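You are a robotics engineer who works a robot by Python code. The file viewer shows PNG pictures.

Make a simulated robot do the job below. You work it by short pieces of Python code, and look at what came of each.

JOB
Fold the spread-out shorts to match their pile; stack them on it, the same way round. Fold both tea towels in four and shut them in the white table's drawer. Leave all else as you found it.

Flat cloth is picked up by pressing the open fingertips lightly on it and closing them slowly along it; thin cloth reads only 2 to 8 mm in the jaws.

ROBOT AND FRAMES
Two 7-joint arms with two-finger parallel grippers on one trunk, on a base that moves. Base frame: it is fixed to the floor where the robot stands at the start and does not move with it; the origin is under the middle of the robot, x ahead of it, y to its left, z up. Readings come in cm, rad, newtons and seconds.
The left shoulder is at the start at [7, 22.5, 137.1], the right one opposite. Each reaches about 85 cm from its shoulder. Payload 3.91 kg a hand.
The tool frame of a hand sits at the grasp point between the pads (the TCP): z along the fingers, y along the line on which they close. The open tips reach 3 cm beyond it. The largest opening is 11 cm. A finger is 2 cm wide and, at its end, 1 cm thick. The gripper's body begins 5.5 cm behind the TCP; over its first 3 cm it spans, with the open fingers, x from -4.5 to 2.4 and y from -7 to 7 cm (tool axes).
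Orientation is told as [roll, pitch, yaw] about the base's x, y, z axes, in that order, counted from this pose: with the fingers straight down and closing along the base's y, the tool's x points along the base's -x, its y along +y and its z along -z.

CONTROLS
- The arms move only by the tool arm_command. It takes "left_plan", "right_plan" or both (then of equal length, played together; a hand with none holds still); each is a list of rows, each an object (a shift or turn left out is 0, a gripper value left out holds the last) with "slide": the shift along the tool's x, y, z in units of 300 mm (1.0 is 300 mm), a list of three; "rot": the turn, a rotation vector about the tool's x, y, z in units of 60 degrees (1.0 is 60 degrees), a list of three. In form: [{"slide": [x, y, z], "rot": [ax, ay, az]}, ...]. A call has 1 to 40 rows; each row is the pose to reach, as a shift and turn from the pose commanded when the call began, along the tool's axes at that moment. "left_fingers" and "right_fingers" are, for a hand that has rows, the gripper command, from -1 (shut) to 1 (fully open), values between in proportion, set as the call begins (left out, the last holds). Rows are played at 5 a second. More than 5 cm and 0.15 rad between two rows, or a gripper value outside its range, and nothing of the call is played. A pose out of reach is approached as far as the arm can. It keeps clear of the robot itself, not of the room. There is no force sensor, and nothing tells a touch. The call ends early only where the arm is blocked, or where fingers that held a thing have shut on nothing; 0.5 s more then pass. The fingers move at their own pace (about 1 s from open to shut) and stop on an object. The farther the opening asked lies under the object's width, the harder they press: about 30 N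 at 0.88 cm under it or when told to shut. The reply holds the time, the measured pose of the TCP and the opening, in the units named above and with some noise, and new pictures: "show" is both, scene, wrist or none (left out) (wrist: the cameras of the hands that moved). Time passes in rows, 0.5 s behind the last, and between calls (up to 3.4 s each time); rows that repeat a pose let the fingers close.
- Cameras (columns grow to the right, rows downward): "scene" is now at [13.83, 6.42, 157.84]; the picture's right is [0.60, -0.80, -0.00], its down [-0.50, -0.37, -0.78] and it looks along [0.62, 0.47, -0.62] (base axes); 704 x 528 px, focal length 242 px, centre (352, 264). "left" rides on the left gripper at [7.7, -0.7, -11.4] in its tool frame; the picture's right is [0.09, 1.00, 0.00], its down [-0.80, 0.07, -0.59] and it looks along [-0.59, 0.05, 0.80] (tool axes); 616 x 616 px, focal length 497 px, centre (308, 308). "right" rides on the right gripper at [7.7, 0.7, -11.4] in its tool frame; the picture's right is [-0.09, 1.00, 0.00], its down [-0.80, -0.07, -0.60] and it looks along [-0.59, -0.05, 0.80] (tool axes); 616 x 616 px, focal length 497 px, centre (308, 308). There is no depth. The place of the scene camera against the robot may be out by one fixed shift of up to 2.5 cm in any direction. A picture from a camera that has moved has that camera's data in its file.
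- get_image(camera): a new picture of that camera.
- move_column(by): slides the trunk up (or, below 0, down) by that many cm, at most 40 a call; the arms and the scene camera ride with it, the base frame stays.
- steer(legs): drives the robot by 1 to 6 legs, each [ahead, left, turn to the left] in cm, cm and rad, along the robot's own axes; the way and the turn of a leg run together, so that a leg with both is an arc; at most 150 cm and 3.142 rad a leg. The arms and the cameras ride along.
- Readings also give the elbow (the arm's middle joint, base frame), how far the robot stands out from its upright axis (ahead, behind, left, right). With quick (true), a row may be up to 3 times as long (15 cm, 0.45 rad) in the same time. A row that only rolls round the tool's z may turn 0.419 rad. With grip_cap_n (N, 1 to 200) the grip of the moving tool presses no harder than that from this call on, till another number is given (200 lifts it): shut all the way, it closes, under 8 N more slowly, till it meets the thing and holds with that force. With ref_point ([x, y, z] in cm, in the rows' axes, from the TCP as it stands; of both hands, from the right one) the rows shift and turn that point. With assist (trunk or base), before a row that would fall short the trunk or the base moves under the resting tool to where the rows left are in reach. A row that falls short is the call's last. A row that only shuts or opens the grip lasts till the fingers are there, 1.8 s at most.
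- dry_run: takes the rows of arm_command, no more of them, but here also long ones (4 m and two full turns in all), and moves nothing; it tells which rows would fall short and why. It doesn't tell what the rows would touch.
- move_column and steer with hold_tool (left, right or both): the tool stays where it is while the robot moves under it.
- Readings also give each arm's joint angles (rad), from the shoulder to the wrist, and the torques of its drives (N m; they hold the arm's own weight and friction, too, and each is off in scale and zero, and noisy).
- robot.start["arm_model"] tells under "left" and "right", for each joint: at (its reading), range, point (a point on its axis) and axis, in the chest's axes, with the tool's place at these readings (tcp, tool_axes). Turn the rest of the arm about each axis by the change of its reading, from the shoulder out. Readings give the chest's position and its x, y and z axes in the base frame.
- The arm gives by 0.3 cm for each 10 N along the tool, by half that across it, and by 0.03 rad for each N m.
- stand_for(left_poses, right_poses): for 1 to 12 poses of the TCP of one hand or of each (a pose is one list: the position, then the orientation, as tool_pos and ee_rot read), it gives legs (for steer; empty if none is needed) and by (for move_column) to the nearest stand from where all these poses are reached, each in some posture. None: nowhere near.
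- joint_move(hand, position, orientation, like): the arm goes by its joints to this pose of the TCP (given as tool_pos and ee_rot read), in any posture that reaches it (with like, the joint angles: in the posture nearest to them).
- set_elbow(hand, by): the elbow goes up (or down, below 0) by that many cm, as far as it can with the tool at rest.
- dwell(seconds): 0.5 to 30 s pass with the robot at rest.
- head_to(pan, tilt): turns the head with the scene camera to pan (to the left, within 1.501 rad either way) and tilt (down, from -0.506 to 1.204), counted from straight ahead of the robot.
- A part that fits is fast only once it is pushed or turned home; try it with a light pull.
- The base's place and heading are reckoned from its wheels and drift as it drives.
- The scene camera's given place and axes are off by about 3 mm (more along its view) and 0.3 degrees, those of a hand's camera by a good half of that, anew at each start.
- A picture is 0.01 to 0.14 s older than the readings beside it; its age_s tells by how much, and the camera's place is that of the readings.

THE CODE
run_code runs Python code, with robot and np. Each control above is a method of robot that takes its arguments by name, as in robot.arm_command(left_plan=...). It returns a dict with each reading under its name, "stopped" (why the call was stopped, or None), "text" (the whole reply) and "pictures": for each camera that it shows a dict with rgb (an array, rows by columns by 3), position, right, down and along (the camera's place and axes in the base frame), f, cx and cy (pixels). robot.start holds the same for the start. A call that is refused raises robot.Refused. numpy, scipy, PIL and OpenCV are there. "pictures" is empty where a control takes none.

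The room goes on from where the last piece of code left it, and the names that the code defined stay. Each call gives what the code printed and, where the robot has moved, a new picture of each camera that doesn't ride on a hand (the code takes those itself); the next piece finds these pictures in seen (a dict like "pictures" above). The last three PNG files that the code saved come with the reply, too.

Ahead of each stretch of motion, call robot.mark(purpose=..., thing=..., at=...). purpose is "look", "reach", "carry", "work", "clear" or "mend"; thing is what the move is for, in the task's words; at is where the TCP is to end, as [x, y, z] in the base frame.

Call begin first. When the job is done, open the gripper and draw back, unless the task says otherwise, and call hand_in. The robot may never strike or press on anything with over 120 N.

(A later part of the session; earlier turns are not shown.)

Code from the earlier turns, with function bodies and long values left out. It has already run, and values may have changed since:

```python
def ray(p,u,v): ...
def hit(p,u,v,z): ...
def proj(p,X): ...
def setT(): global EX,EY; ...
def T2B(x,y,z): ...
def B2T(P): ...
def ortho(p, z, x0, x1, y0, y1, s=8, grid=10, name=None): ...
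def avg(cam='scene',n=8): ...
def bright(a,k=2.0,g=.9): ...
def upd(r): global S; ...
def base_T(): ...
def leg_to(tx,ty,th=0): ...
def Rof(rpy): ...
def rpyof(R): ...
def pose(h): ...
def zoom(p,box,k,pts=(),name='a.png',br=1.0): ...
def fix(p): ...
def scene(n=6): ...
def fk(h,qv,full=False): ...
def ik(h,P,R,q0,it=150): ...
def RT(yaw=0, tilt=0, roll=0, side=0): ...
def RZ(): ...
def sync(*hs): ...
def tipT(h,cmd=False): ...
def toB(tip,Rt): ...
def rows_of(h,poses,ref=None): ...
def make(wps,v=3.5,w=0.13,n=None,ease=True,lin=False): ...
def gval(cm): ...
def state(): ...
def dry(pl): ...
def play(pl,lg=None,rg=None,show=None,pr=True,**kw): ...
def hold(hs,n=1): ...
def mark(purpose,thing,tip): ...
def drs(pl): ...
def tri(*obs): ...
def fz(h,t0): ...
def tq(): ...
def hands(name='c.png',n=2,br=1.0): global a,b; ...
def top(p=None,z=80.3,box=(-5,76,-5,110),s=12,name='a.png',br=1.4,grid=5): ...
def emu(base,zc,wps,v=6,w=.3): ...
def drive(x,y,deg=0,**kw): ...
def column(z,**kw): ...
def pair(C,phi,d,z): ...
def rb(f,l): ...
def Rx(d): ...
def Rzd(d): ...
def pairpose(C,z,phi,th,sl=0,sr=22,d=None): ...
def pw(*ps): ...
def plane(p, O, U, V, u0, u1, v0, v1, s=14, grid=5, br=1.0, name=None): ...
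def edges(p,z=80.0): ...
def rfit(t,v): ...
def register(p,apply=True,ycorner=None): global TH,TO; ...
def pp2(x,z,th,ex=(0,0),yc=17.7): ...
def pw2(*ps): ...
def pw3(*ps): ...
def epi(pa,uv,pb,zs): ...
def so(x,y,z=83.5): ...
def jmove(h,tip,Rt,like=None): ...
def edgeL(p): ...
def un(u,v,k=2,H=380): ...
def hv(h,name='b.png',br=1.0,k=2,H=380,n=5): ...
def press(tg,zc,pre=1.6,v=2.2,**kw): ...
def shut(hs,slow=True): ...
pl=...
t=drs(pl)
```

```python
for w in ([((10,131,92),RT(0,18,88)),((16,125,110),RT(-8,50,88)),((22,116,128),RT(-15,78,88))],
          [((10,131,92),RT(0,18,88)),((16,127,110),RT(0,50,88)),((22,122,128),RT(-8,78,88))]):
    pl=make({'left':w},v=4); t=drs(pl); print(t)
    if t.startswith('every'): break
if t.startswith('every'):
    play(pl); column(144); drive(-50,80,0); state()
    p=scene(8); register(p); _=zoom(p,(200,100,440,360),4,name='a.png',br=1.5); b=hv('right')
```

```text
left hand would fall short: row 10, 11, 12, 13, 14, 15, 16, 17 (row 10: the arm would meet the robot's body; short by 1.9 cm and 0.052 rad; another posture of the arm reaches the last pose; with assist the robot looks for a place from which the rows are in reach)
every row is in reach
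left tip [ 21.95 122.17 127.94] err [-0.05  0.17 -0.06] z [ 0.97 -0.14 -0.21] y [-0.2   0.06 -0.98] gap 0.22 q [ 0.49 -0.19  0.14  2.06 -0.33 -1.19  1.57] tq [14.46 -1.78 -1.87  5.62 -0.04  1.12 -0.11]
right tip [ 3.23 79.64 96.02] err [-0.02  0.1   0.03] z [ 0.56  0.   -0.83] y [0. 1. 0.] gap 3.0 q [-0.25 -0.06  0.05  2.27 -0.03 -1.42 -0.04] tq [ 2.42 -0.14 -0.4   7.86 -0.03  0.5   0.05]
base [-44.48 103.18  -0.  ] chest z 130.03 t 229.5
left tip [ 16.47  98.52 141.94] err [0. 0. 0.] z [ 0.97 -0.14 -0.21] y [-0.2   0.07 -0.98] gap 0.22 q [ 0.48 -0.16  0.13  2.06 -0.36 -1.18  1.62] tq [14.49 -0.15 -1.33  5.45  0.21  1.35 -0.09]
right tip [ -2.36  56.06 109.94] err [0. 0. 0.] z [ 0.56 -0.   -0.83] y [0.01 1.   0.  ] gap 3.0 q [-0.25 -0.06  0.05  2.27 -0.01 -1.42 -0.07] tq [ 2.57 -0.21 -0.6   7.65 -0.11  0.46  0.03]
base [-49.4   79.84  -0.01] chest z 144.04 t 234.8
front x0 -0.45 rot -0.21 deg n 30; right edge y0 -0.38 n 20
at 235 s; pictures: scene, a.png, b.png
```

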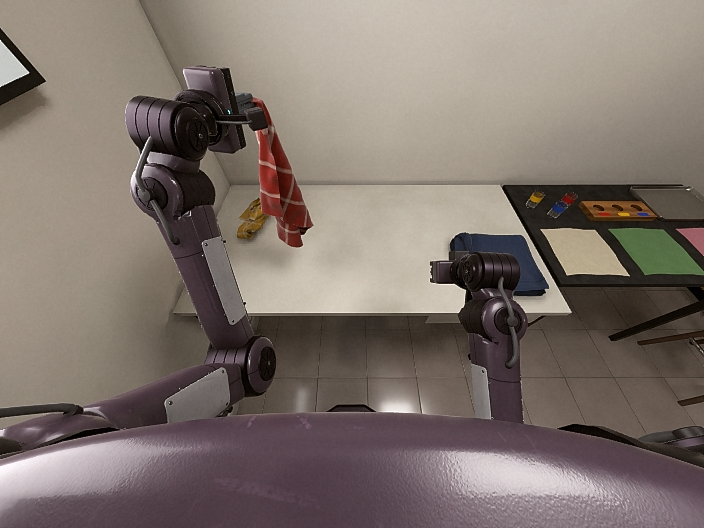

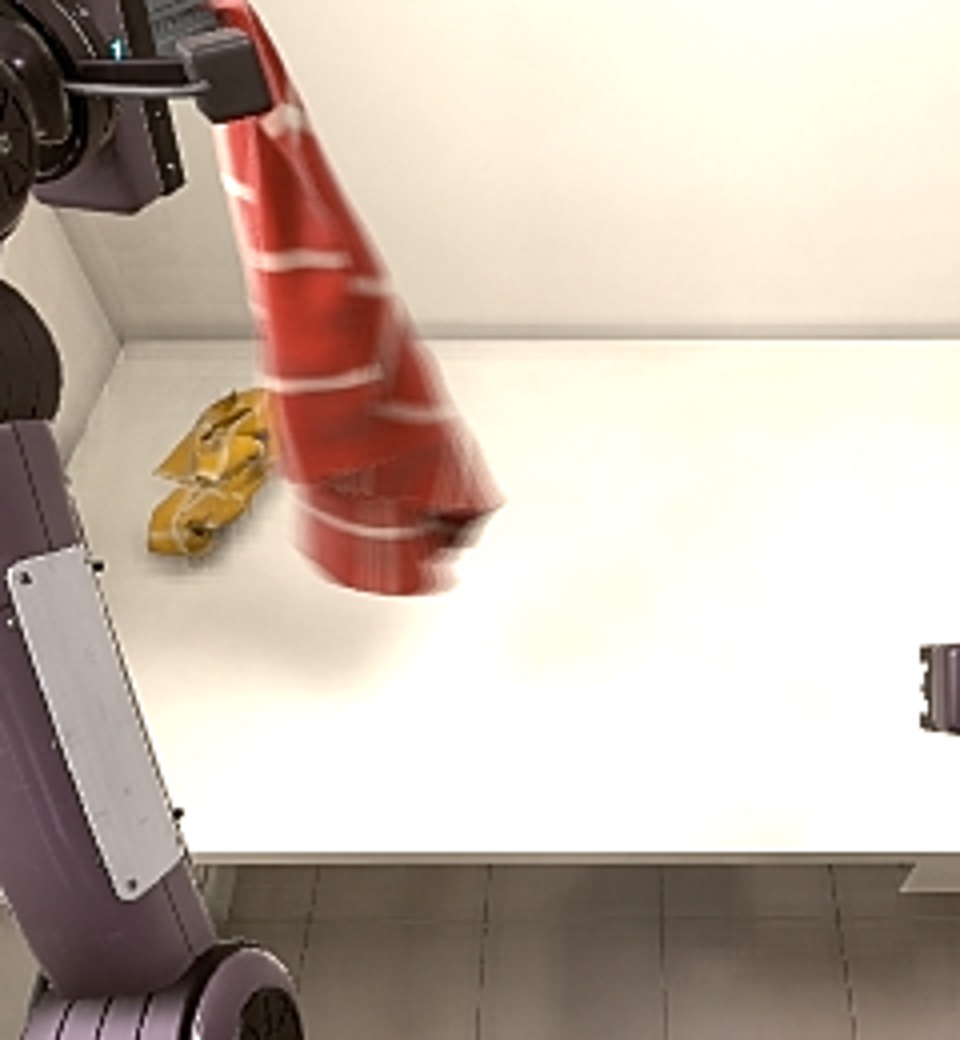

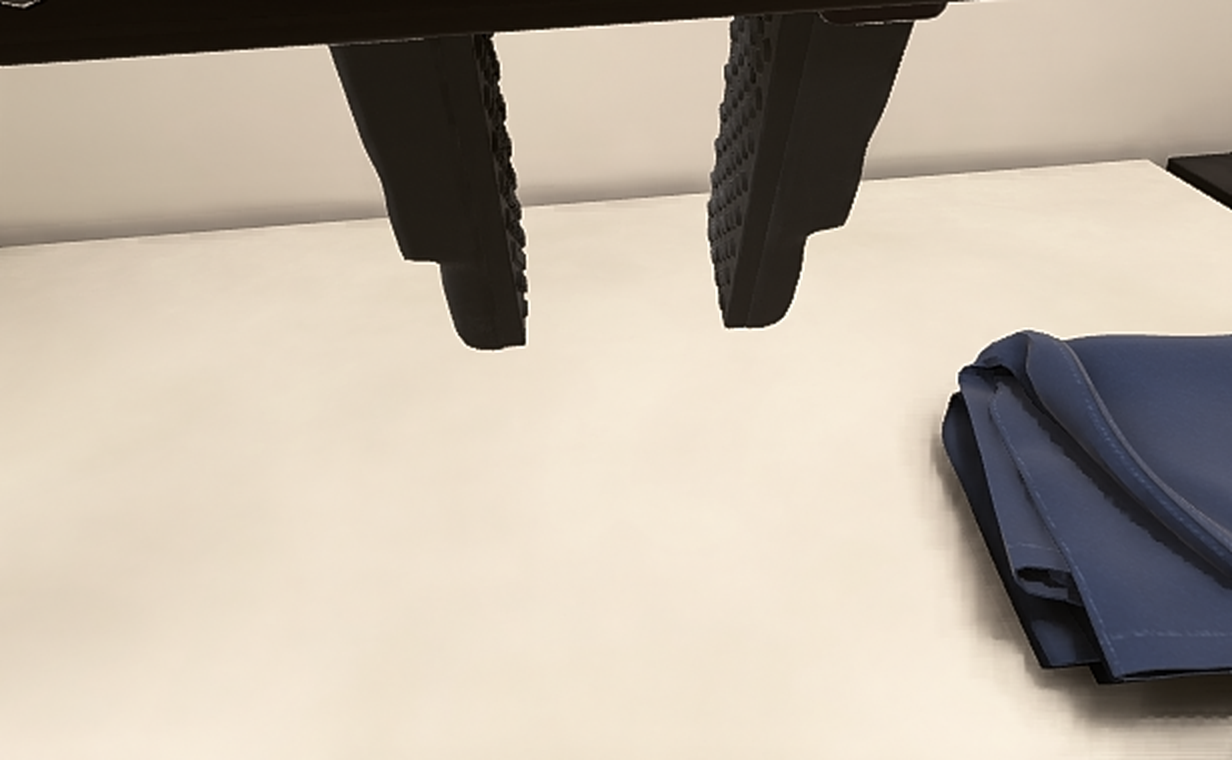

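```python
p=scene(6); _=zoom(p,(230,85,340,260),7,name='a.png',br=1.5)
t=tipT('left')[0]; _=plane(p,(t[0],0,0),(0,1,0),(0,0,1),80,115,80,146,s=16,br=1.5,name='b.png'); a=hv('left','c.png',H=380)
```

```text
at 240 s; pictures: a.png, b.png, c.png
```

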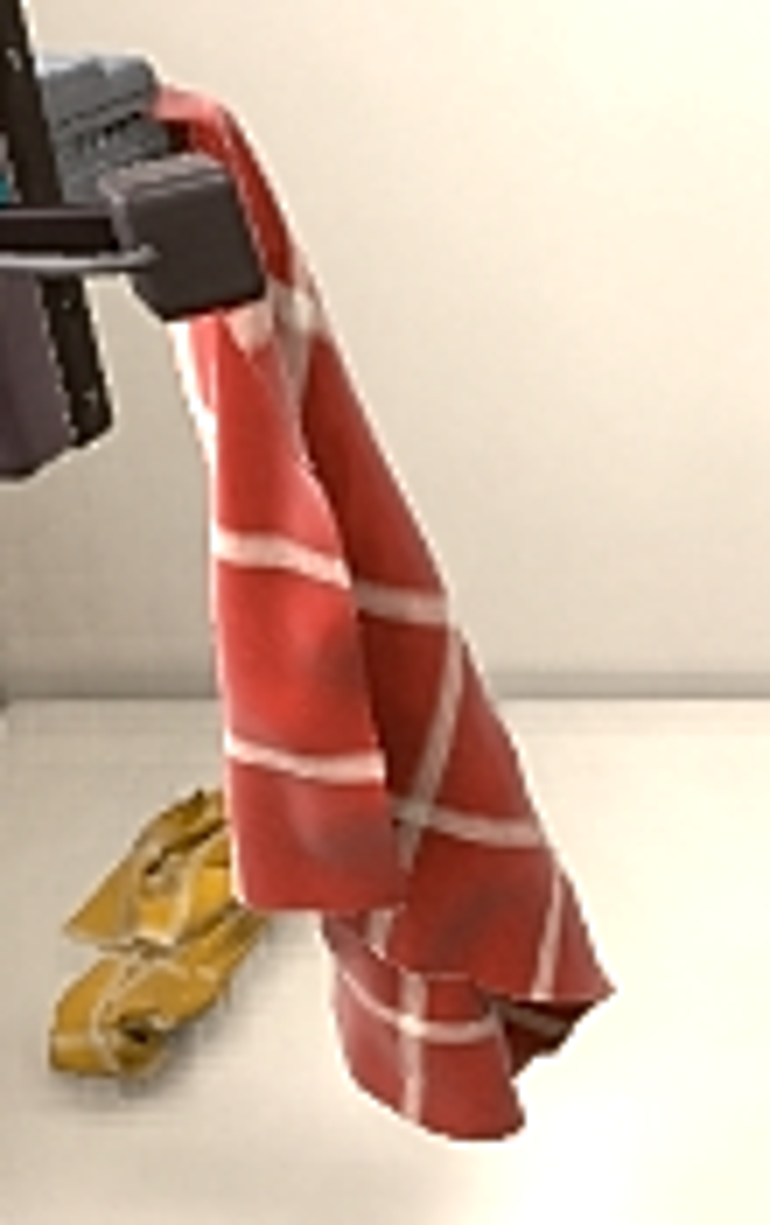

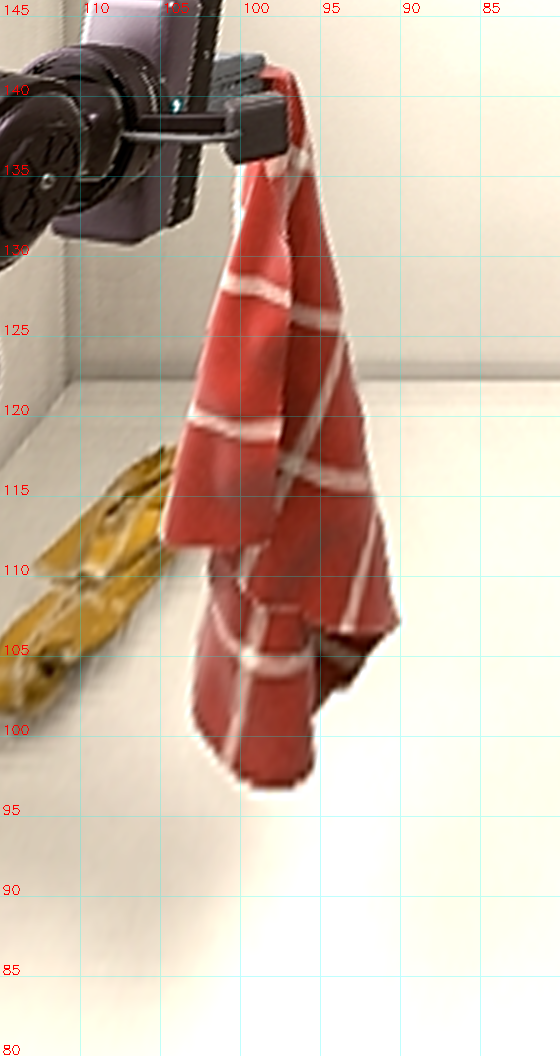

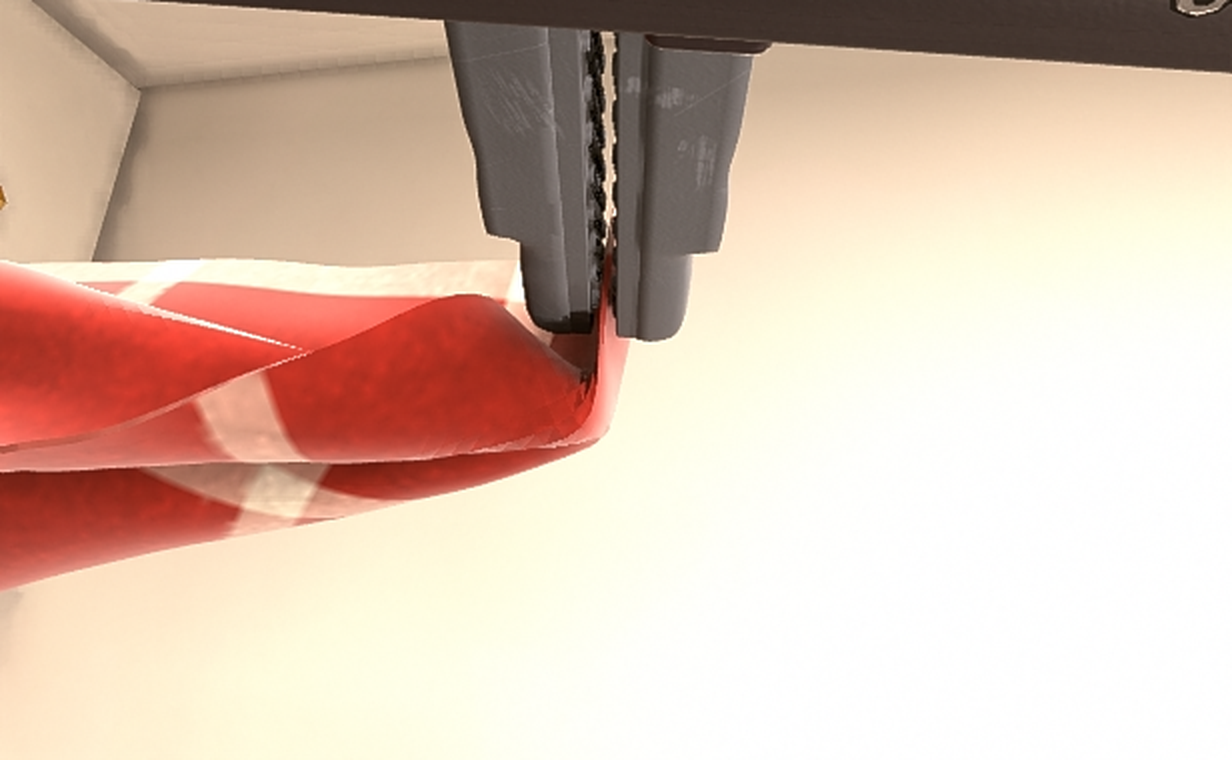

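```python
cs=proj(p,T2B(t[0],98.2,112.1)); 
for x in(8,10,12,14,16): 
    d=ray(p,*cs); o=p['position']; dT=RZ().T@d; oT=B2T(o); print(oT+dT*(x-oT[0])/dT[0])
pl=make({'right':[((2,66,111),RT(30,62)),((7,82,113),RT(72,88))]},v=4); tt=drs(pl); print(tt)
if tt.startswith('every'):
    mark('reach','second corner of the red tea towel',(11,98,116))
    play(pl,rg=5.5); b=hv('right'); p=scene(6); _=zoom(p,(230,85,380,280),6,name='a.png',br=1.5)
```

```text
[  8.    95.16 120.06]
[ 10.    95.87 118.2 ]
[ 12.    96.58 116.34]
[ 14.    97.29 114.48]
[ 16.    98.   112.62]
every row is in reach
left tip [ 16.57  99.11 141.91] err [ 0.01  0.14 -0.03] z [ 0.97 -0.14 -0.21] y [-0.2   0.06 -0.98] gap 0.22 q [ 0.48 -0.17  0.14  2.07 -0.36 -1.19  1.62] tq [14.   -1.63 -1.44  5.52  0.13  1.33 -0.05]
right tip [  7.01  82.17 112.96] err [ 0.01  0.17 -0.04] z [ 0.31  0.95 -0.03] y [-0.95  0.31 -0.  ] gap 5.5 q [ 0.33  0.24 -0.22  1.31 -1.1   0.22  0.15] tq [7.67 0.58 2.85 7.47 0.32 0.85 0.05]
base [-49.23  80.05  -0.  ] chest z 144.03 t 244.2
at 244 s; pictures: scene, b.png, a.png
```

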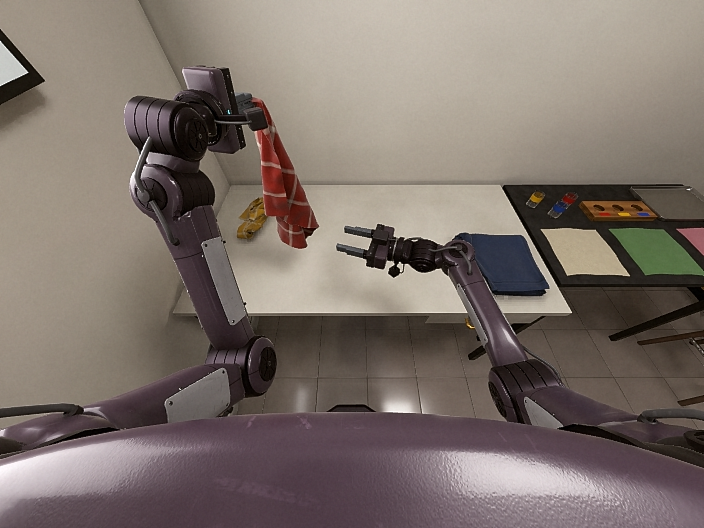

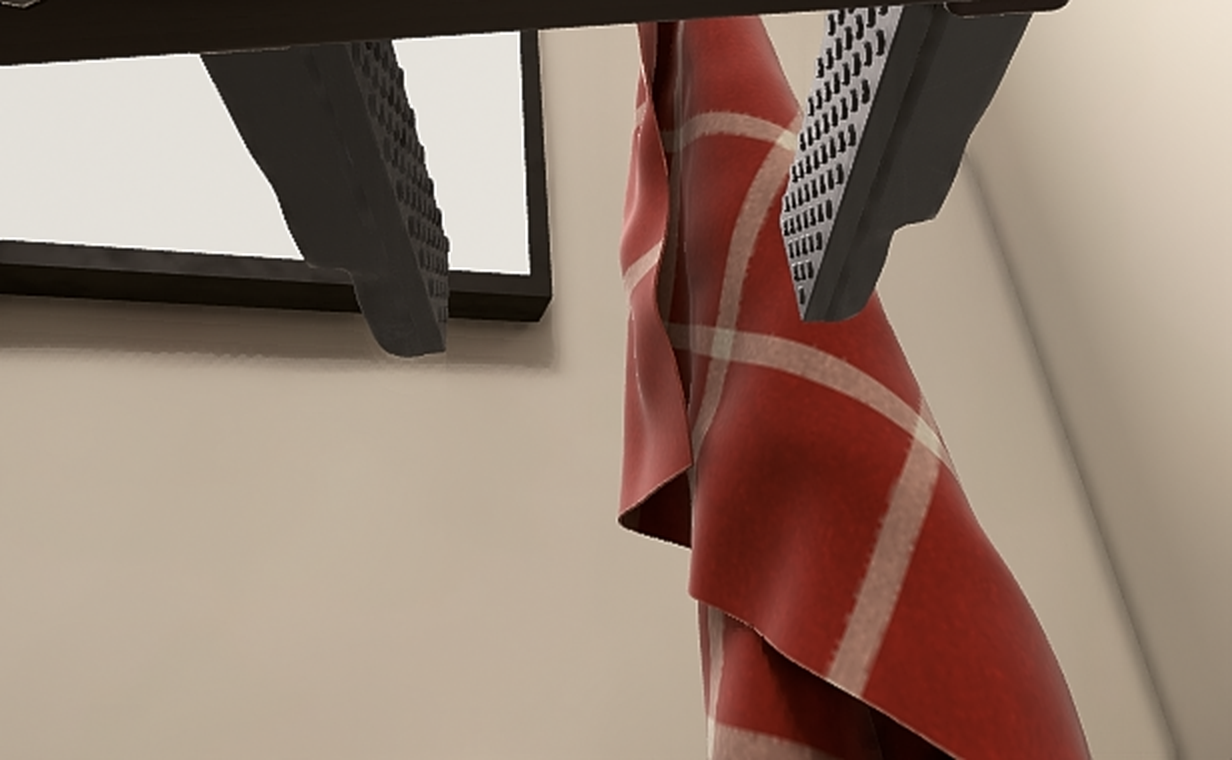

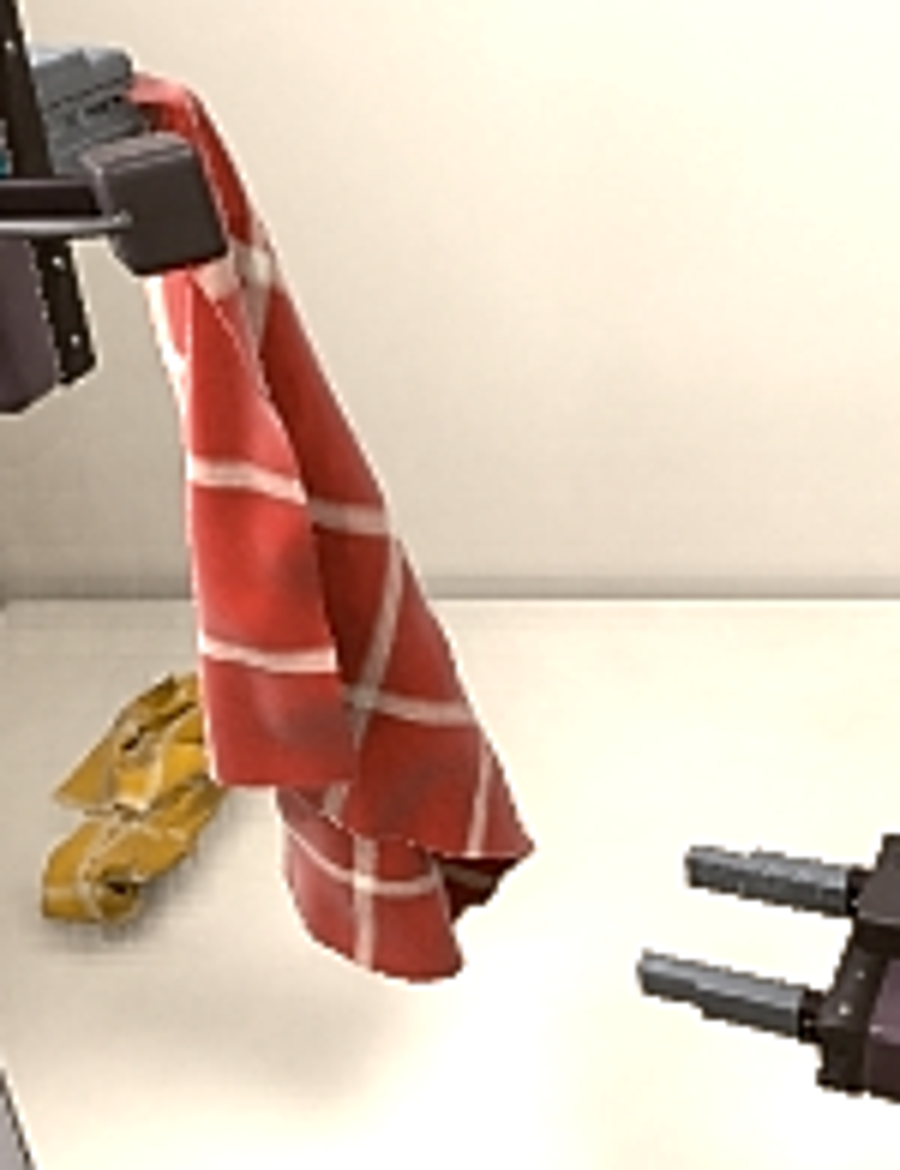

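```python
state()
import inspect
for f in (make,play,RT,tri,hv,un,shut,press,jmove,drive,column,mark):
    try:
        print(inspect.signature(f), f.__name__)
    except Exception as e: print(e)
print(tri((b,*un(691,465)),(p,288.7,215)))
print(tri((b,*un(618,520)),(p,266,215.5)))
b=hv('right','r.png'); p=scene(3)
zoom(p,(230,85,350,235),6,'s.png',1.0)
```

```text
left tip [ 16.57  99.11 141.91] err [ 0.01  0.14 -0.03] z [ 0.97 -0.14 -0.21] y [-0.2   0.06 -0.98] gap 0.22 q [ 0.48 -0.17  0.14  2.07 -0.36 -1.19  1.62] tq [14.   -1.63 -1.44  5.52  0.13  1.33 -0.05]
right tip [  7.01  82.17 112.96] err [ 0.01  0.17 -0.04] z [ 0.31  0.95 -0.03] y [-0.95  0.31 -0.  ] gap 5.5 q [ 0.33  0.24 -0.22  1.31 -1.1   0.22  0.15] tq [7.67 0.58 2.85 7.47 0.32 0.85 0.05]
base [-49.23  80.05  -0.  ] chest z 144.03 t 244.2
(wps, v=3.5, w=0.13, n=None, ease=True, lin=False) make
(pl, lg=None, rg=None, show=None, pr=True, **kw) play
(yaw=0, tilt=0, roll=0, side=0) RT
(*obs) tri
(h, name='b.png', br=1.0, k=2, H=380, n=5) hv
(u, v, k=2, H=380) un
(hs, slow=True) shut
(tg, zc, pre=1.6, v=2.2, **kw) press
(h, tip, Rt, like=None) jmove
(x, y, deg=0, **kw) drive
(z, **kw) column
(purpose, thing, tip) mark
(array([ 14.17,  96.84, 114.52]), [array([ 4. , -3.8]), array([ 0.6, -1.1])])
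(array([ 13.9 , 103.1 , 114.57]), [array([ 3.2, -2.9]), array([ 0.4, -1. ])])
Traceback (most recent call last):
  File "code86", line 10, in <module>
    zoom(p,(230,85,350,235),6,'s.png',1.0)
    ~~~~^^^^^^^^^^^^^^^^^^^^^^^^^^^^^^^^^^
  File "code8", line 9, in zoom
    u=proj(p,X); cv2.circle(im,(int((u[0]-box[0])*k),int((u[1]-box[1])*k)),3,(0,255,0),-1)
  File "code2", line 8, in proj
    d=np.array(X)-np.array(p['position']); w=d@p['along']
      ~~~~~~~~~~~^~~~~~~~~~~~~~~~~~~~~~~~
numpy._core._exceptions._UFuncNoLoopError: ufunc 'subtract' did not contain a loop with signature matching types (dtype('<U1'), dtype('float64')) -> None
at 244 s; pictures: r.png
```

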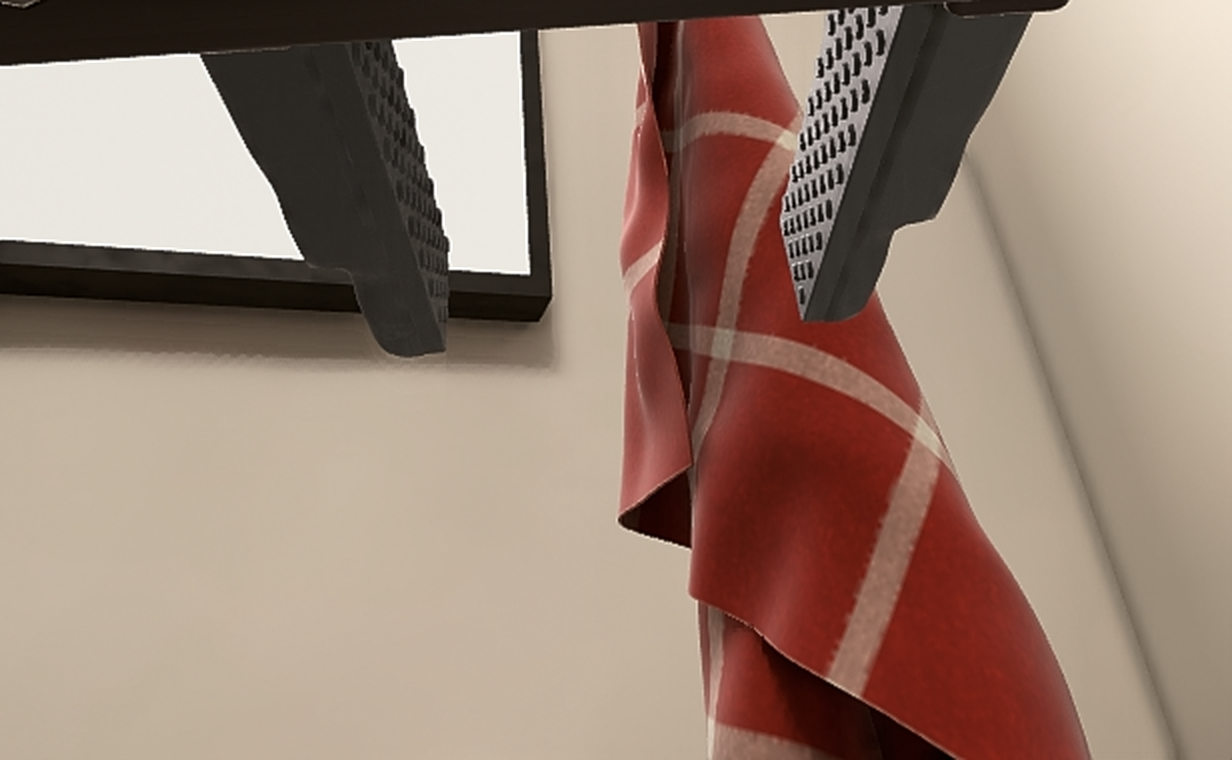

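```python
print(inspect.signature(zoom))
zoom(p,(230,85,350,275),k=5,name='s.png')
print('cam',B2T(np.array(b['position'])), B2T(np.array(p['position'])))
```

```text
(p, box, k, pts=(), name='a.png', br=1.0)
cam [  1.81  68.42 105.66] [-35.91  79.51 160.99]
at 244 s; pictures: s.png
```

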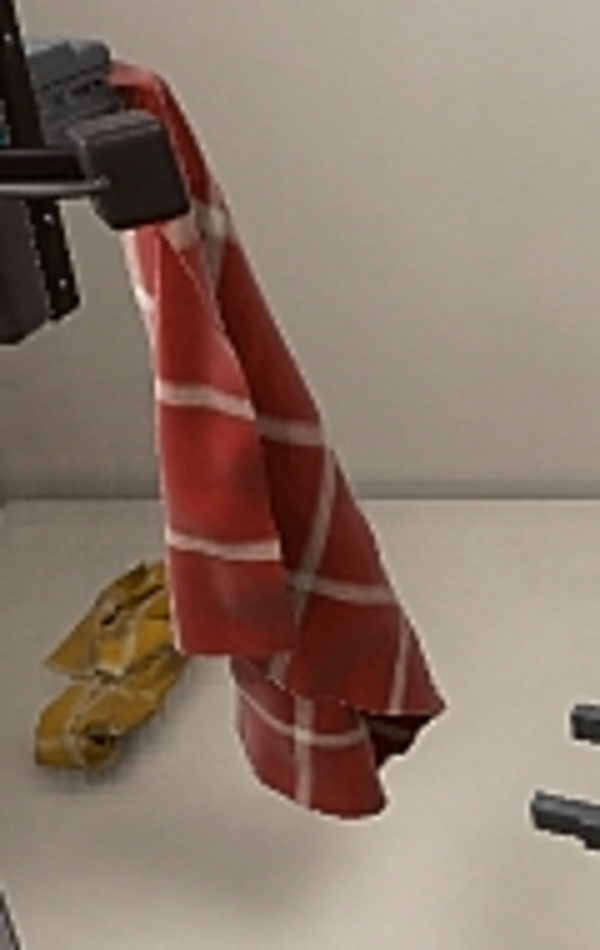

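```python
sc=lambda u,v:(230+u/5,85+v/5)
for (u,v),(U,V) in [((722,345),(300,582)),((790,142),(326,438)),((925,435),(400,603)),((845,688),(398,712)),((692,595),(268,682)),((657,255),(278,548)),((691,465),(293,650)),((622,285),(168,540))]:
    print((u,v),tri((b,*un(u,v)),(p,*sc(U,V))))
```

```text
(722, 345) (array([ 15.43,  95.91, 118.16]), [array([ 3.2, -3.1]), array([ 0.6, -0.9])])
(790, 142) (array([ 18.16,  93.55, 124.96]), [array([ 2.7, -2.9]), array([ 0.8, -0.8])])
(925, 435) (array([ 18.91,  91.48, 113.72]), [array([ 4.3, -4.3]), array([ 0.7, -0.9])])
(845, 688) (array([ 15.56,  92.24, 107.93]), [array([ 1.8, -1.8]), array([ 0.2, -0.4])])
(692, 595) (array([ 14.78,  99.16, 111.33]), [array([ 2.5, -2.5]), array([ 0.3, -0.7])])
(657, 255) (array([ 13.77,  96.14, 121.57]), [array([ 1.5, -1.5]), array([ 0.3, -0.5])])
(691, 465) (array([ 14.17,  96.87, 114.53]), [array([ 4.1, -3.9]), array([ 0.6, -1.1])])
(622, 285) (array([ 13.85, 101.13, 122.56]), [array([ 6.5, -6. ]), array([ 1.4, -2.3])])
at 244 s; pictures: none, as the robot has not moved
```

```python
R1=RT(88,88)
pl=make({'right':[((12.0,89.5,117.5),RT(83,88)),((13.0,93.8,118.8),R1)]},v=3.0)
t=drs(pl); print(t)
if t.startswith('every'):
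    mark('reach','red tea towel, second corner',(13.0,99,116))
    play(pl,rg=3.0)
    b=hv('right','r.png'); p=scene(3); zoom(p,(230,85,350,275),k=5,name='s.png')
```

```text
every row is in reach
left tip [ 16.57  99.1  141.92] err [ 0.    0.13 -0.02] z [ 0.97 -0.14 -0.21] y [-0.2   0.06 -0.98] gap 0.22 q [ 0.48 -0.17  0.14  2.07 -0.36 -1.19  1.62] tq [14.46 -0.51 -1.85  5.24  0.22  1.26 -0.01]
right tip [ 13.36  93.92 118.69] err [ 0.36  0.12 -0.11] z [ 0.03  1.   -0.03] y [-1.    0.03  0.  ] gap 2.98 q [ 1.09 -0.03 -0.74  0.36 -1.19  0.64  0.04] tq [12.15 -1.64  3.45  5.93  0.1   0.85  0.07]
base [-49.23  80.05  -0.  ] chest z 144.0 t 246.0
at 246 s; pictures: scene, r.png, s.png
```

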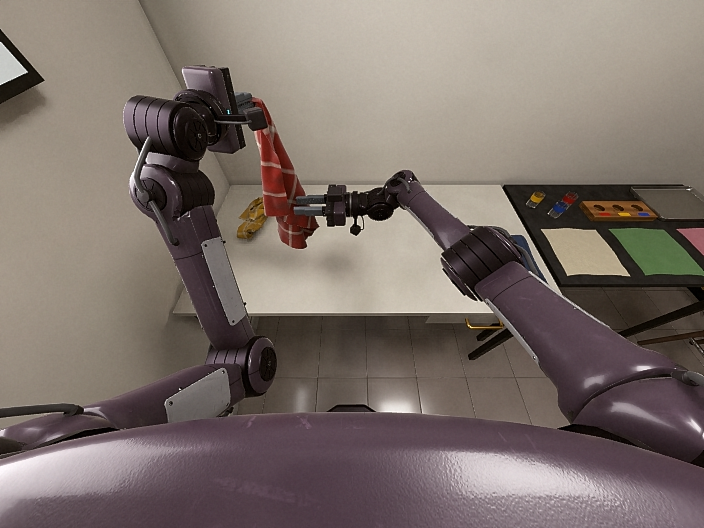

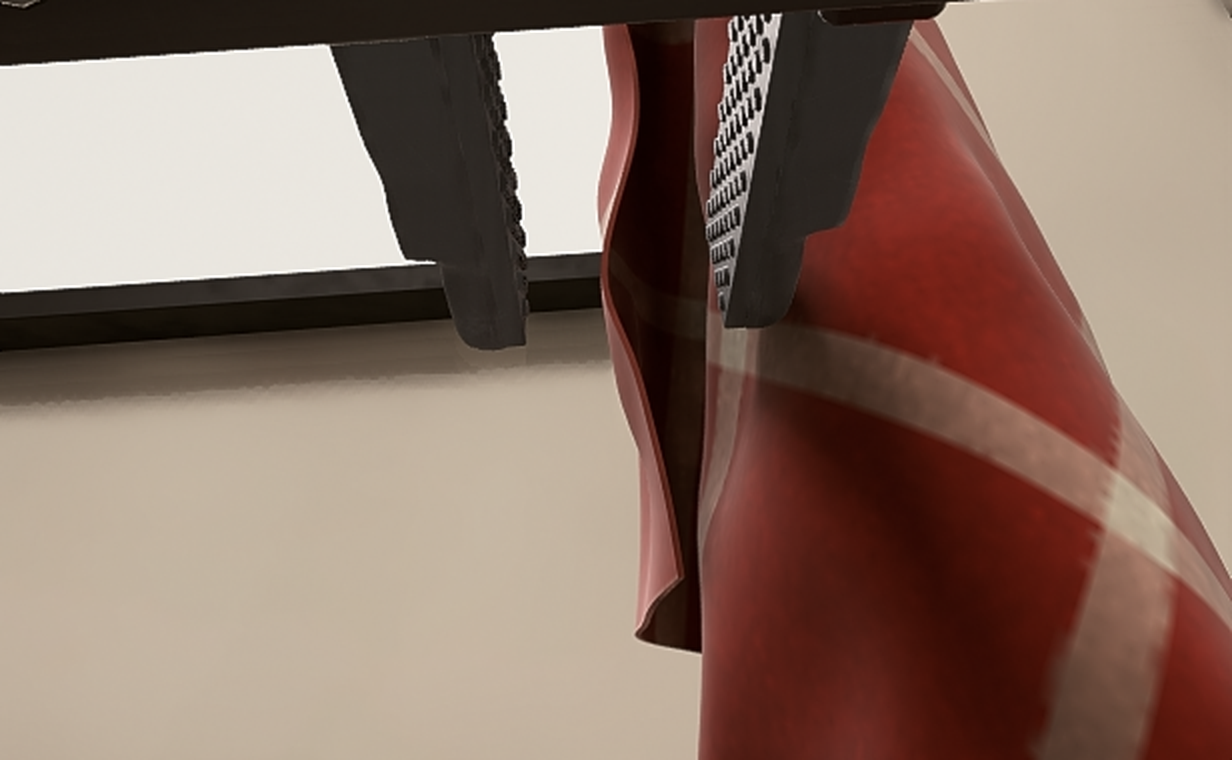

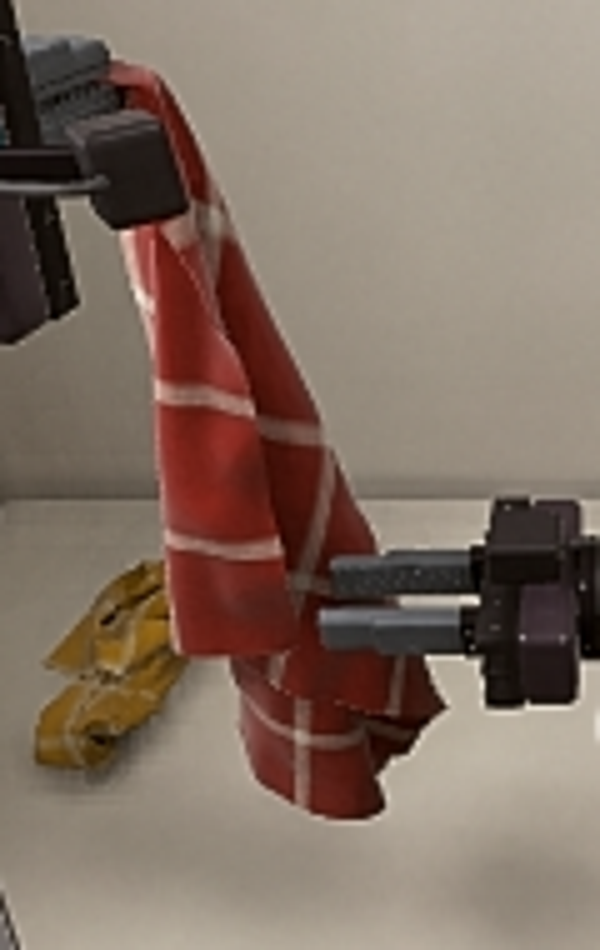

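```python
for (u,v),(U,V) in [((683,577),(293,652)),((637,634),(180,652)),((607,232),(280,550)),((733,355),(300,582))]:
    print((u,v),tri((b,*un(u,v)),(p,*sc(U,V))))
for yaw in (88,80,74):
    R1=RT(yaw,88)
    pl=make({'right':[((12.8,97.6,117.6),R1),((13.0,99.0,115.8),R1)]},v=1.6)
    print(yaw,drs(pl))
```

```text
(683, 577) (array([ 14.02,  96.99, 114.52]), [array([ 5.9, -7.7]), array([ 0.2, -1.1])])
(637, 634) (array([ 13.68, 103.14, 114.69]), [array([ 2.9, -3.8]), array([ 0.1, -0.7])])
(607, 232) (array([ 13.62,  96.29, 121.18]), [array([-2.8,  3.7]), array([-0.2,  0.7])])
(733, 355) (array([ 15.4 ,  96.06, 118.07]), [array([ 2.9, -3.9]), array([ 0.3, -0.6])])
88 every row is in reach
80 every row is in reach
74 every row is in reach
at 247 s; pictures: scene
```

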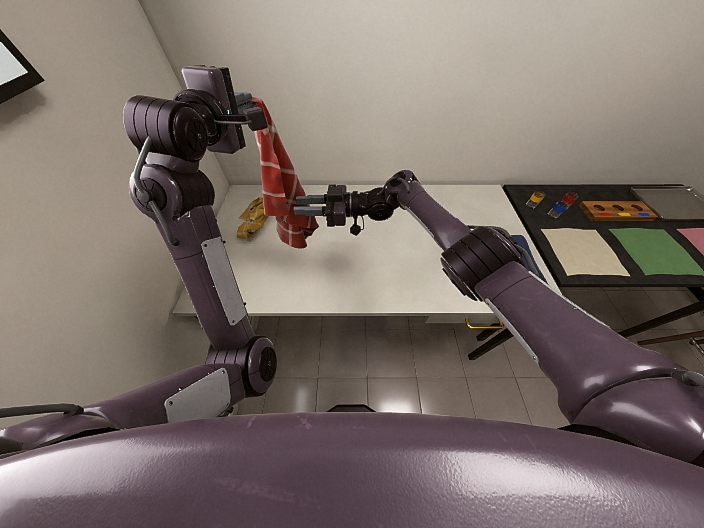

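```python
R1=RT(82,88)
pl=make({'right':[((12.7,97.4,118.0),RT(85,88)),((13.0,99.2,115.8),R1)]},v=1.4)
t=drs(pl); print(t)
if t.startswith('every'):
    play(pl)
    b=hv('right','r.png'); p=scene(3); zoom(p,(230,85,350,275),k=5,name='s.png')
```

```text
every row is in reach
left tip [ 16.62  99.22 141.88] err [ 0.05  0.25 -0.06] z [ 0.97 -0.14 -0.21] y [-0.2   0.06 -0.98] gap 0.22 q [ 0.48 -0.17  0.14  2.07 -0.36 -1.19  1.62] tq [13.99 -1.64 -1.62  6.02  0.06  1.26 -0.04]
right tip [ 13.35  99.44 115.64] err [ 0.35  0.24 -0.16] z [ 0.14  0.99 -0.04] y [-0.99  0.14 -0.  ] gap 2.98 q [ 0.97 -0.12 -0.61  0.41 -1.02  0.46  0.01] tq [11.32 -2.87  3.05  7.05 -0.06  0.83  0.05]
base [-49.23  80.05  -0.  ] chest z 144.0 t 248.5
at 249 s; pictures: scene, r.png, s.png
```

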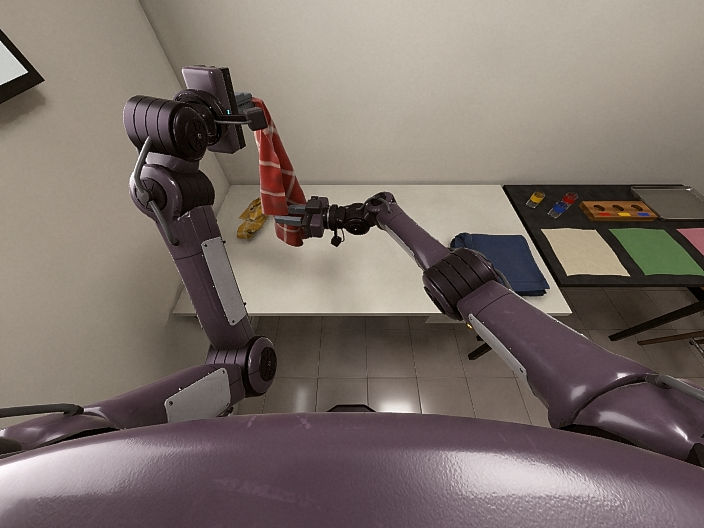

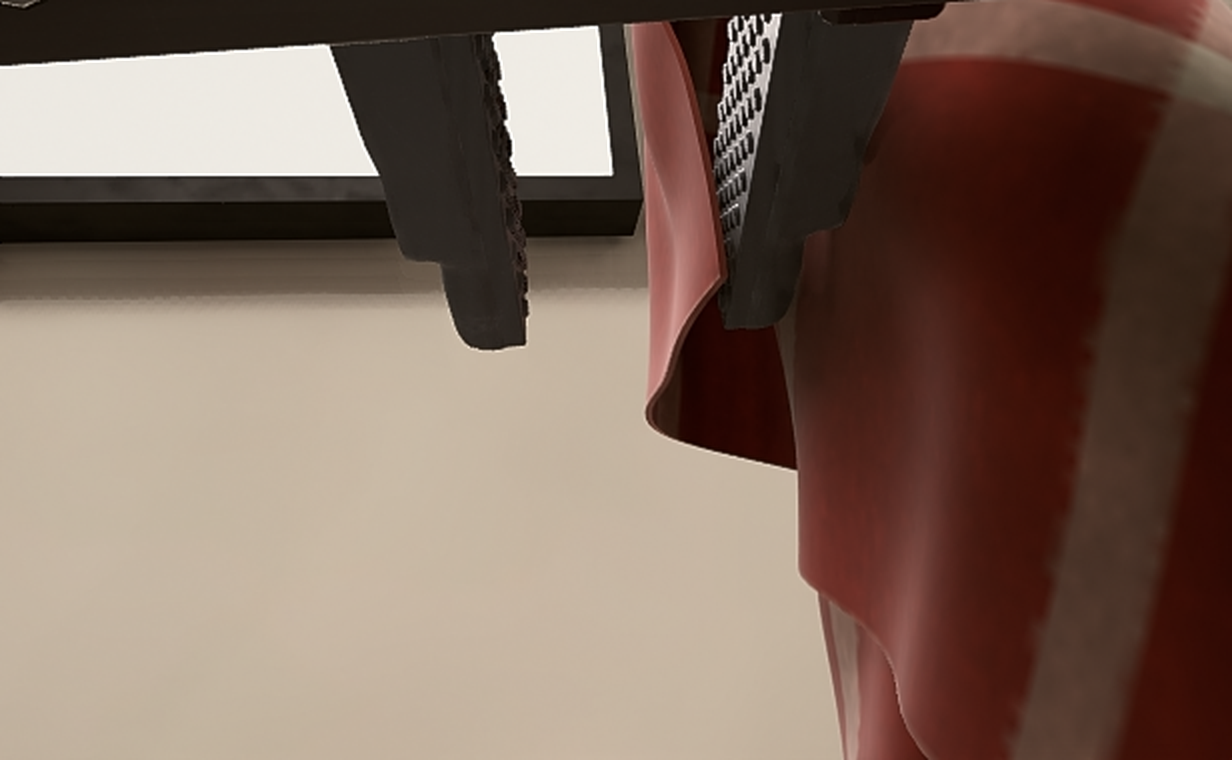

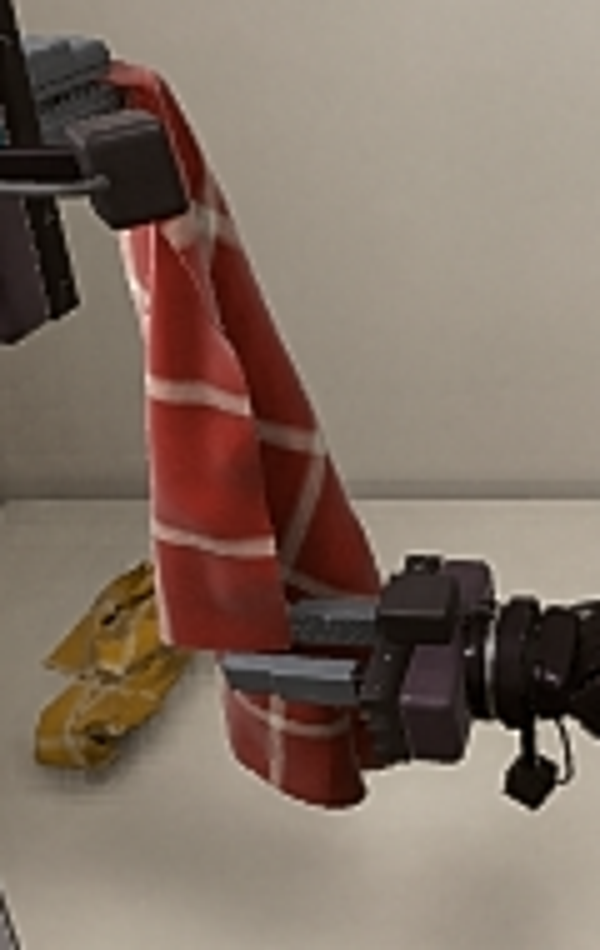

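```python
play(hold(('right',),4),rg=0,grip_cap_n=25)
b=hv('right','r.png'); a=hv('left','l.png'); p=scene(3); zoom(p,(230,85,350,275),k=5,name='s.png')
```

```text
left tip [ 16.6   99.22 141.89] err [ 0.03  0.25 -0.05] z [ 0.97 -0.14 -0.21] y [-0.2   0.06 -0.98] gap 0.22 q [ 0.48 -0.17  0.14  2.07 -0.36 -1.19  1.62] tq [14.01 -1.2  -1.95  5.54  0.15  1.28 -0.06]
right tip [ 13.26  99.45 115.65] err [ 0.26  0.25 -0.15] z [ 0.14  0.99 -0.04] y [-0.99  0.14  0.  ] gap 0.18 q [ 0.97 -0.12 -0.6   0.41 -1.02  0.45  0.02] tq [11.59 -2.73  2.91  6.89  0.03  0.93  0.05]
base [-49.23  80.05  -0.  ] chest z 144.01 t 251.1
at 251 s; pictures: scene, r.png, l.png, s.png
```

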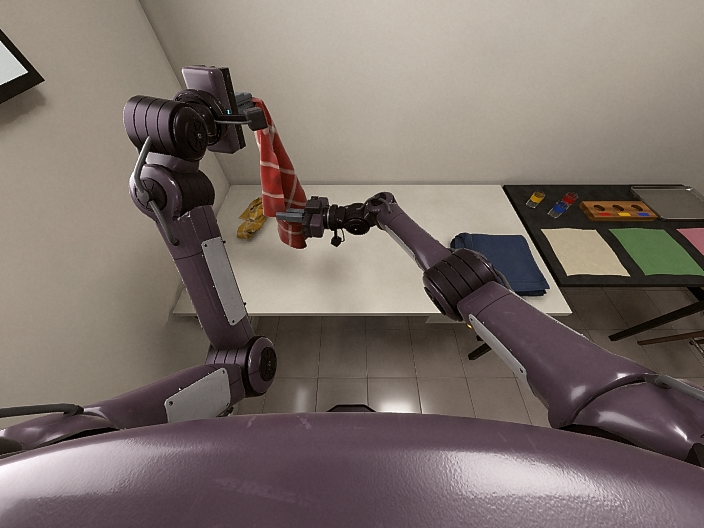

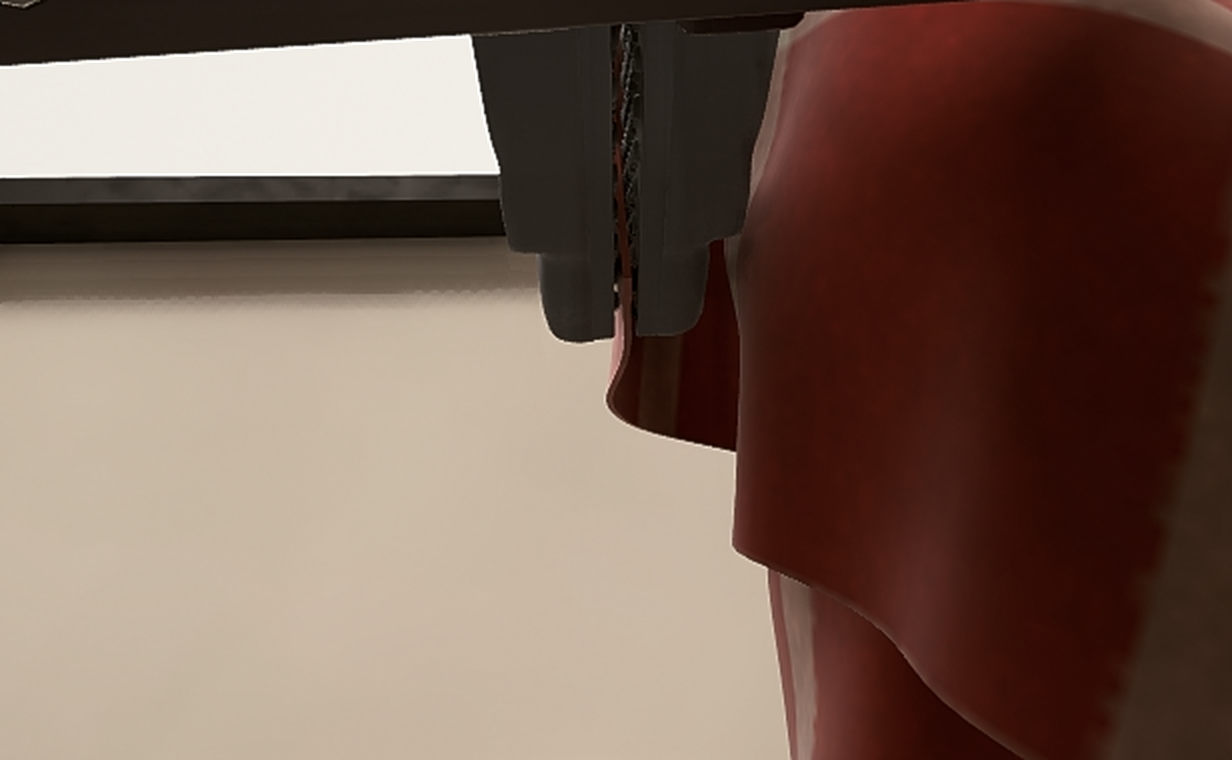

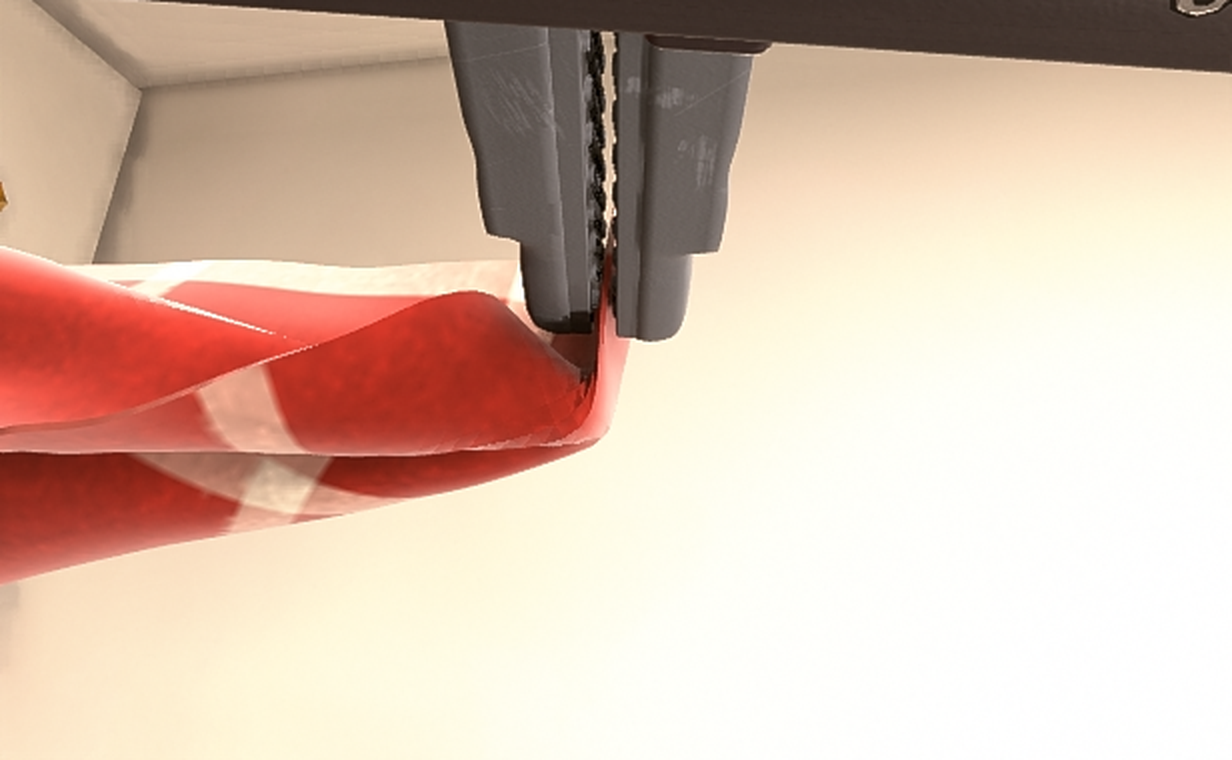

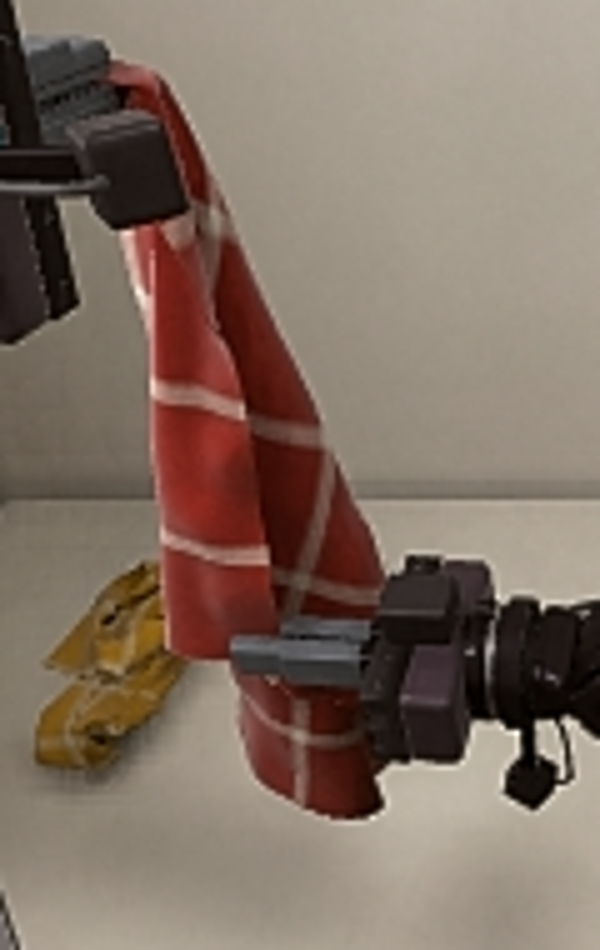

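```python
Rs=RT(0,35,90)
pl=make({'left':[((11,96.5,136),RT(-4,58,89)),((4,93,129),Rs)],'right':[((9,82,121),None),((4,67,129),Rs)]},v=3.0)
import itertools
print(len(pl['left']) if isinstance(pl,dict) and 'left' in pl else pl.keys())
print(drs(pl))
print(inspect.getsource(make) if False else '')
def ang(A,B_): 
    return np.degrees(np.arccos(np.clip((np.trace(A.T@B_)-1)/2,-1,1)))
print(ang(RT(82,88),Rs))
from scipy.spatial.transform import Rotation as Rot, Slerp
sl=Slerp([0,1],Rot.from_matrix([RT(82,88),Rs]))
Rm=sl(0.5).as_matrix(); print(np.round(Rm,2))
pl=make({'left':[((11,96.5,136),RT(-4,58,89)),((4,93,129),Rs)],'right':[((9,82,121),Rm),((4,67,129),Rs)]},v=3.0)
print(drs(pl))
```

```text
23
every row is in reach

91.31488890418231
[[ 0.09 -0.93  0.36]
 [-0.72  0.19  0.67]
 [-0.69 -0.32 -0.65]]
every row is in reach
at 251 s; pictures: scene
```

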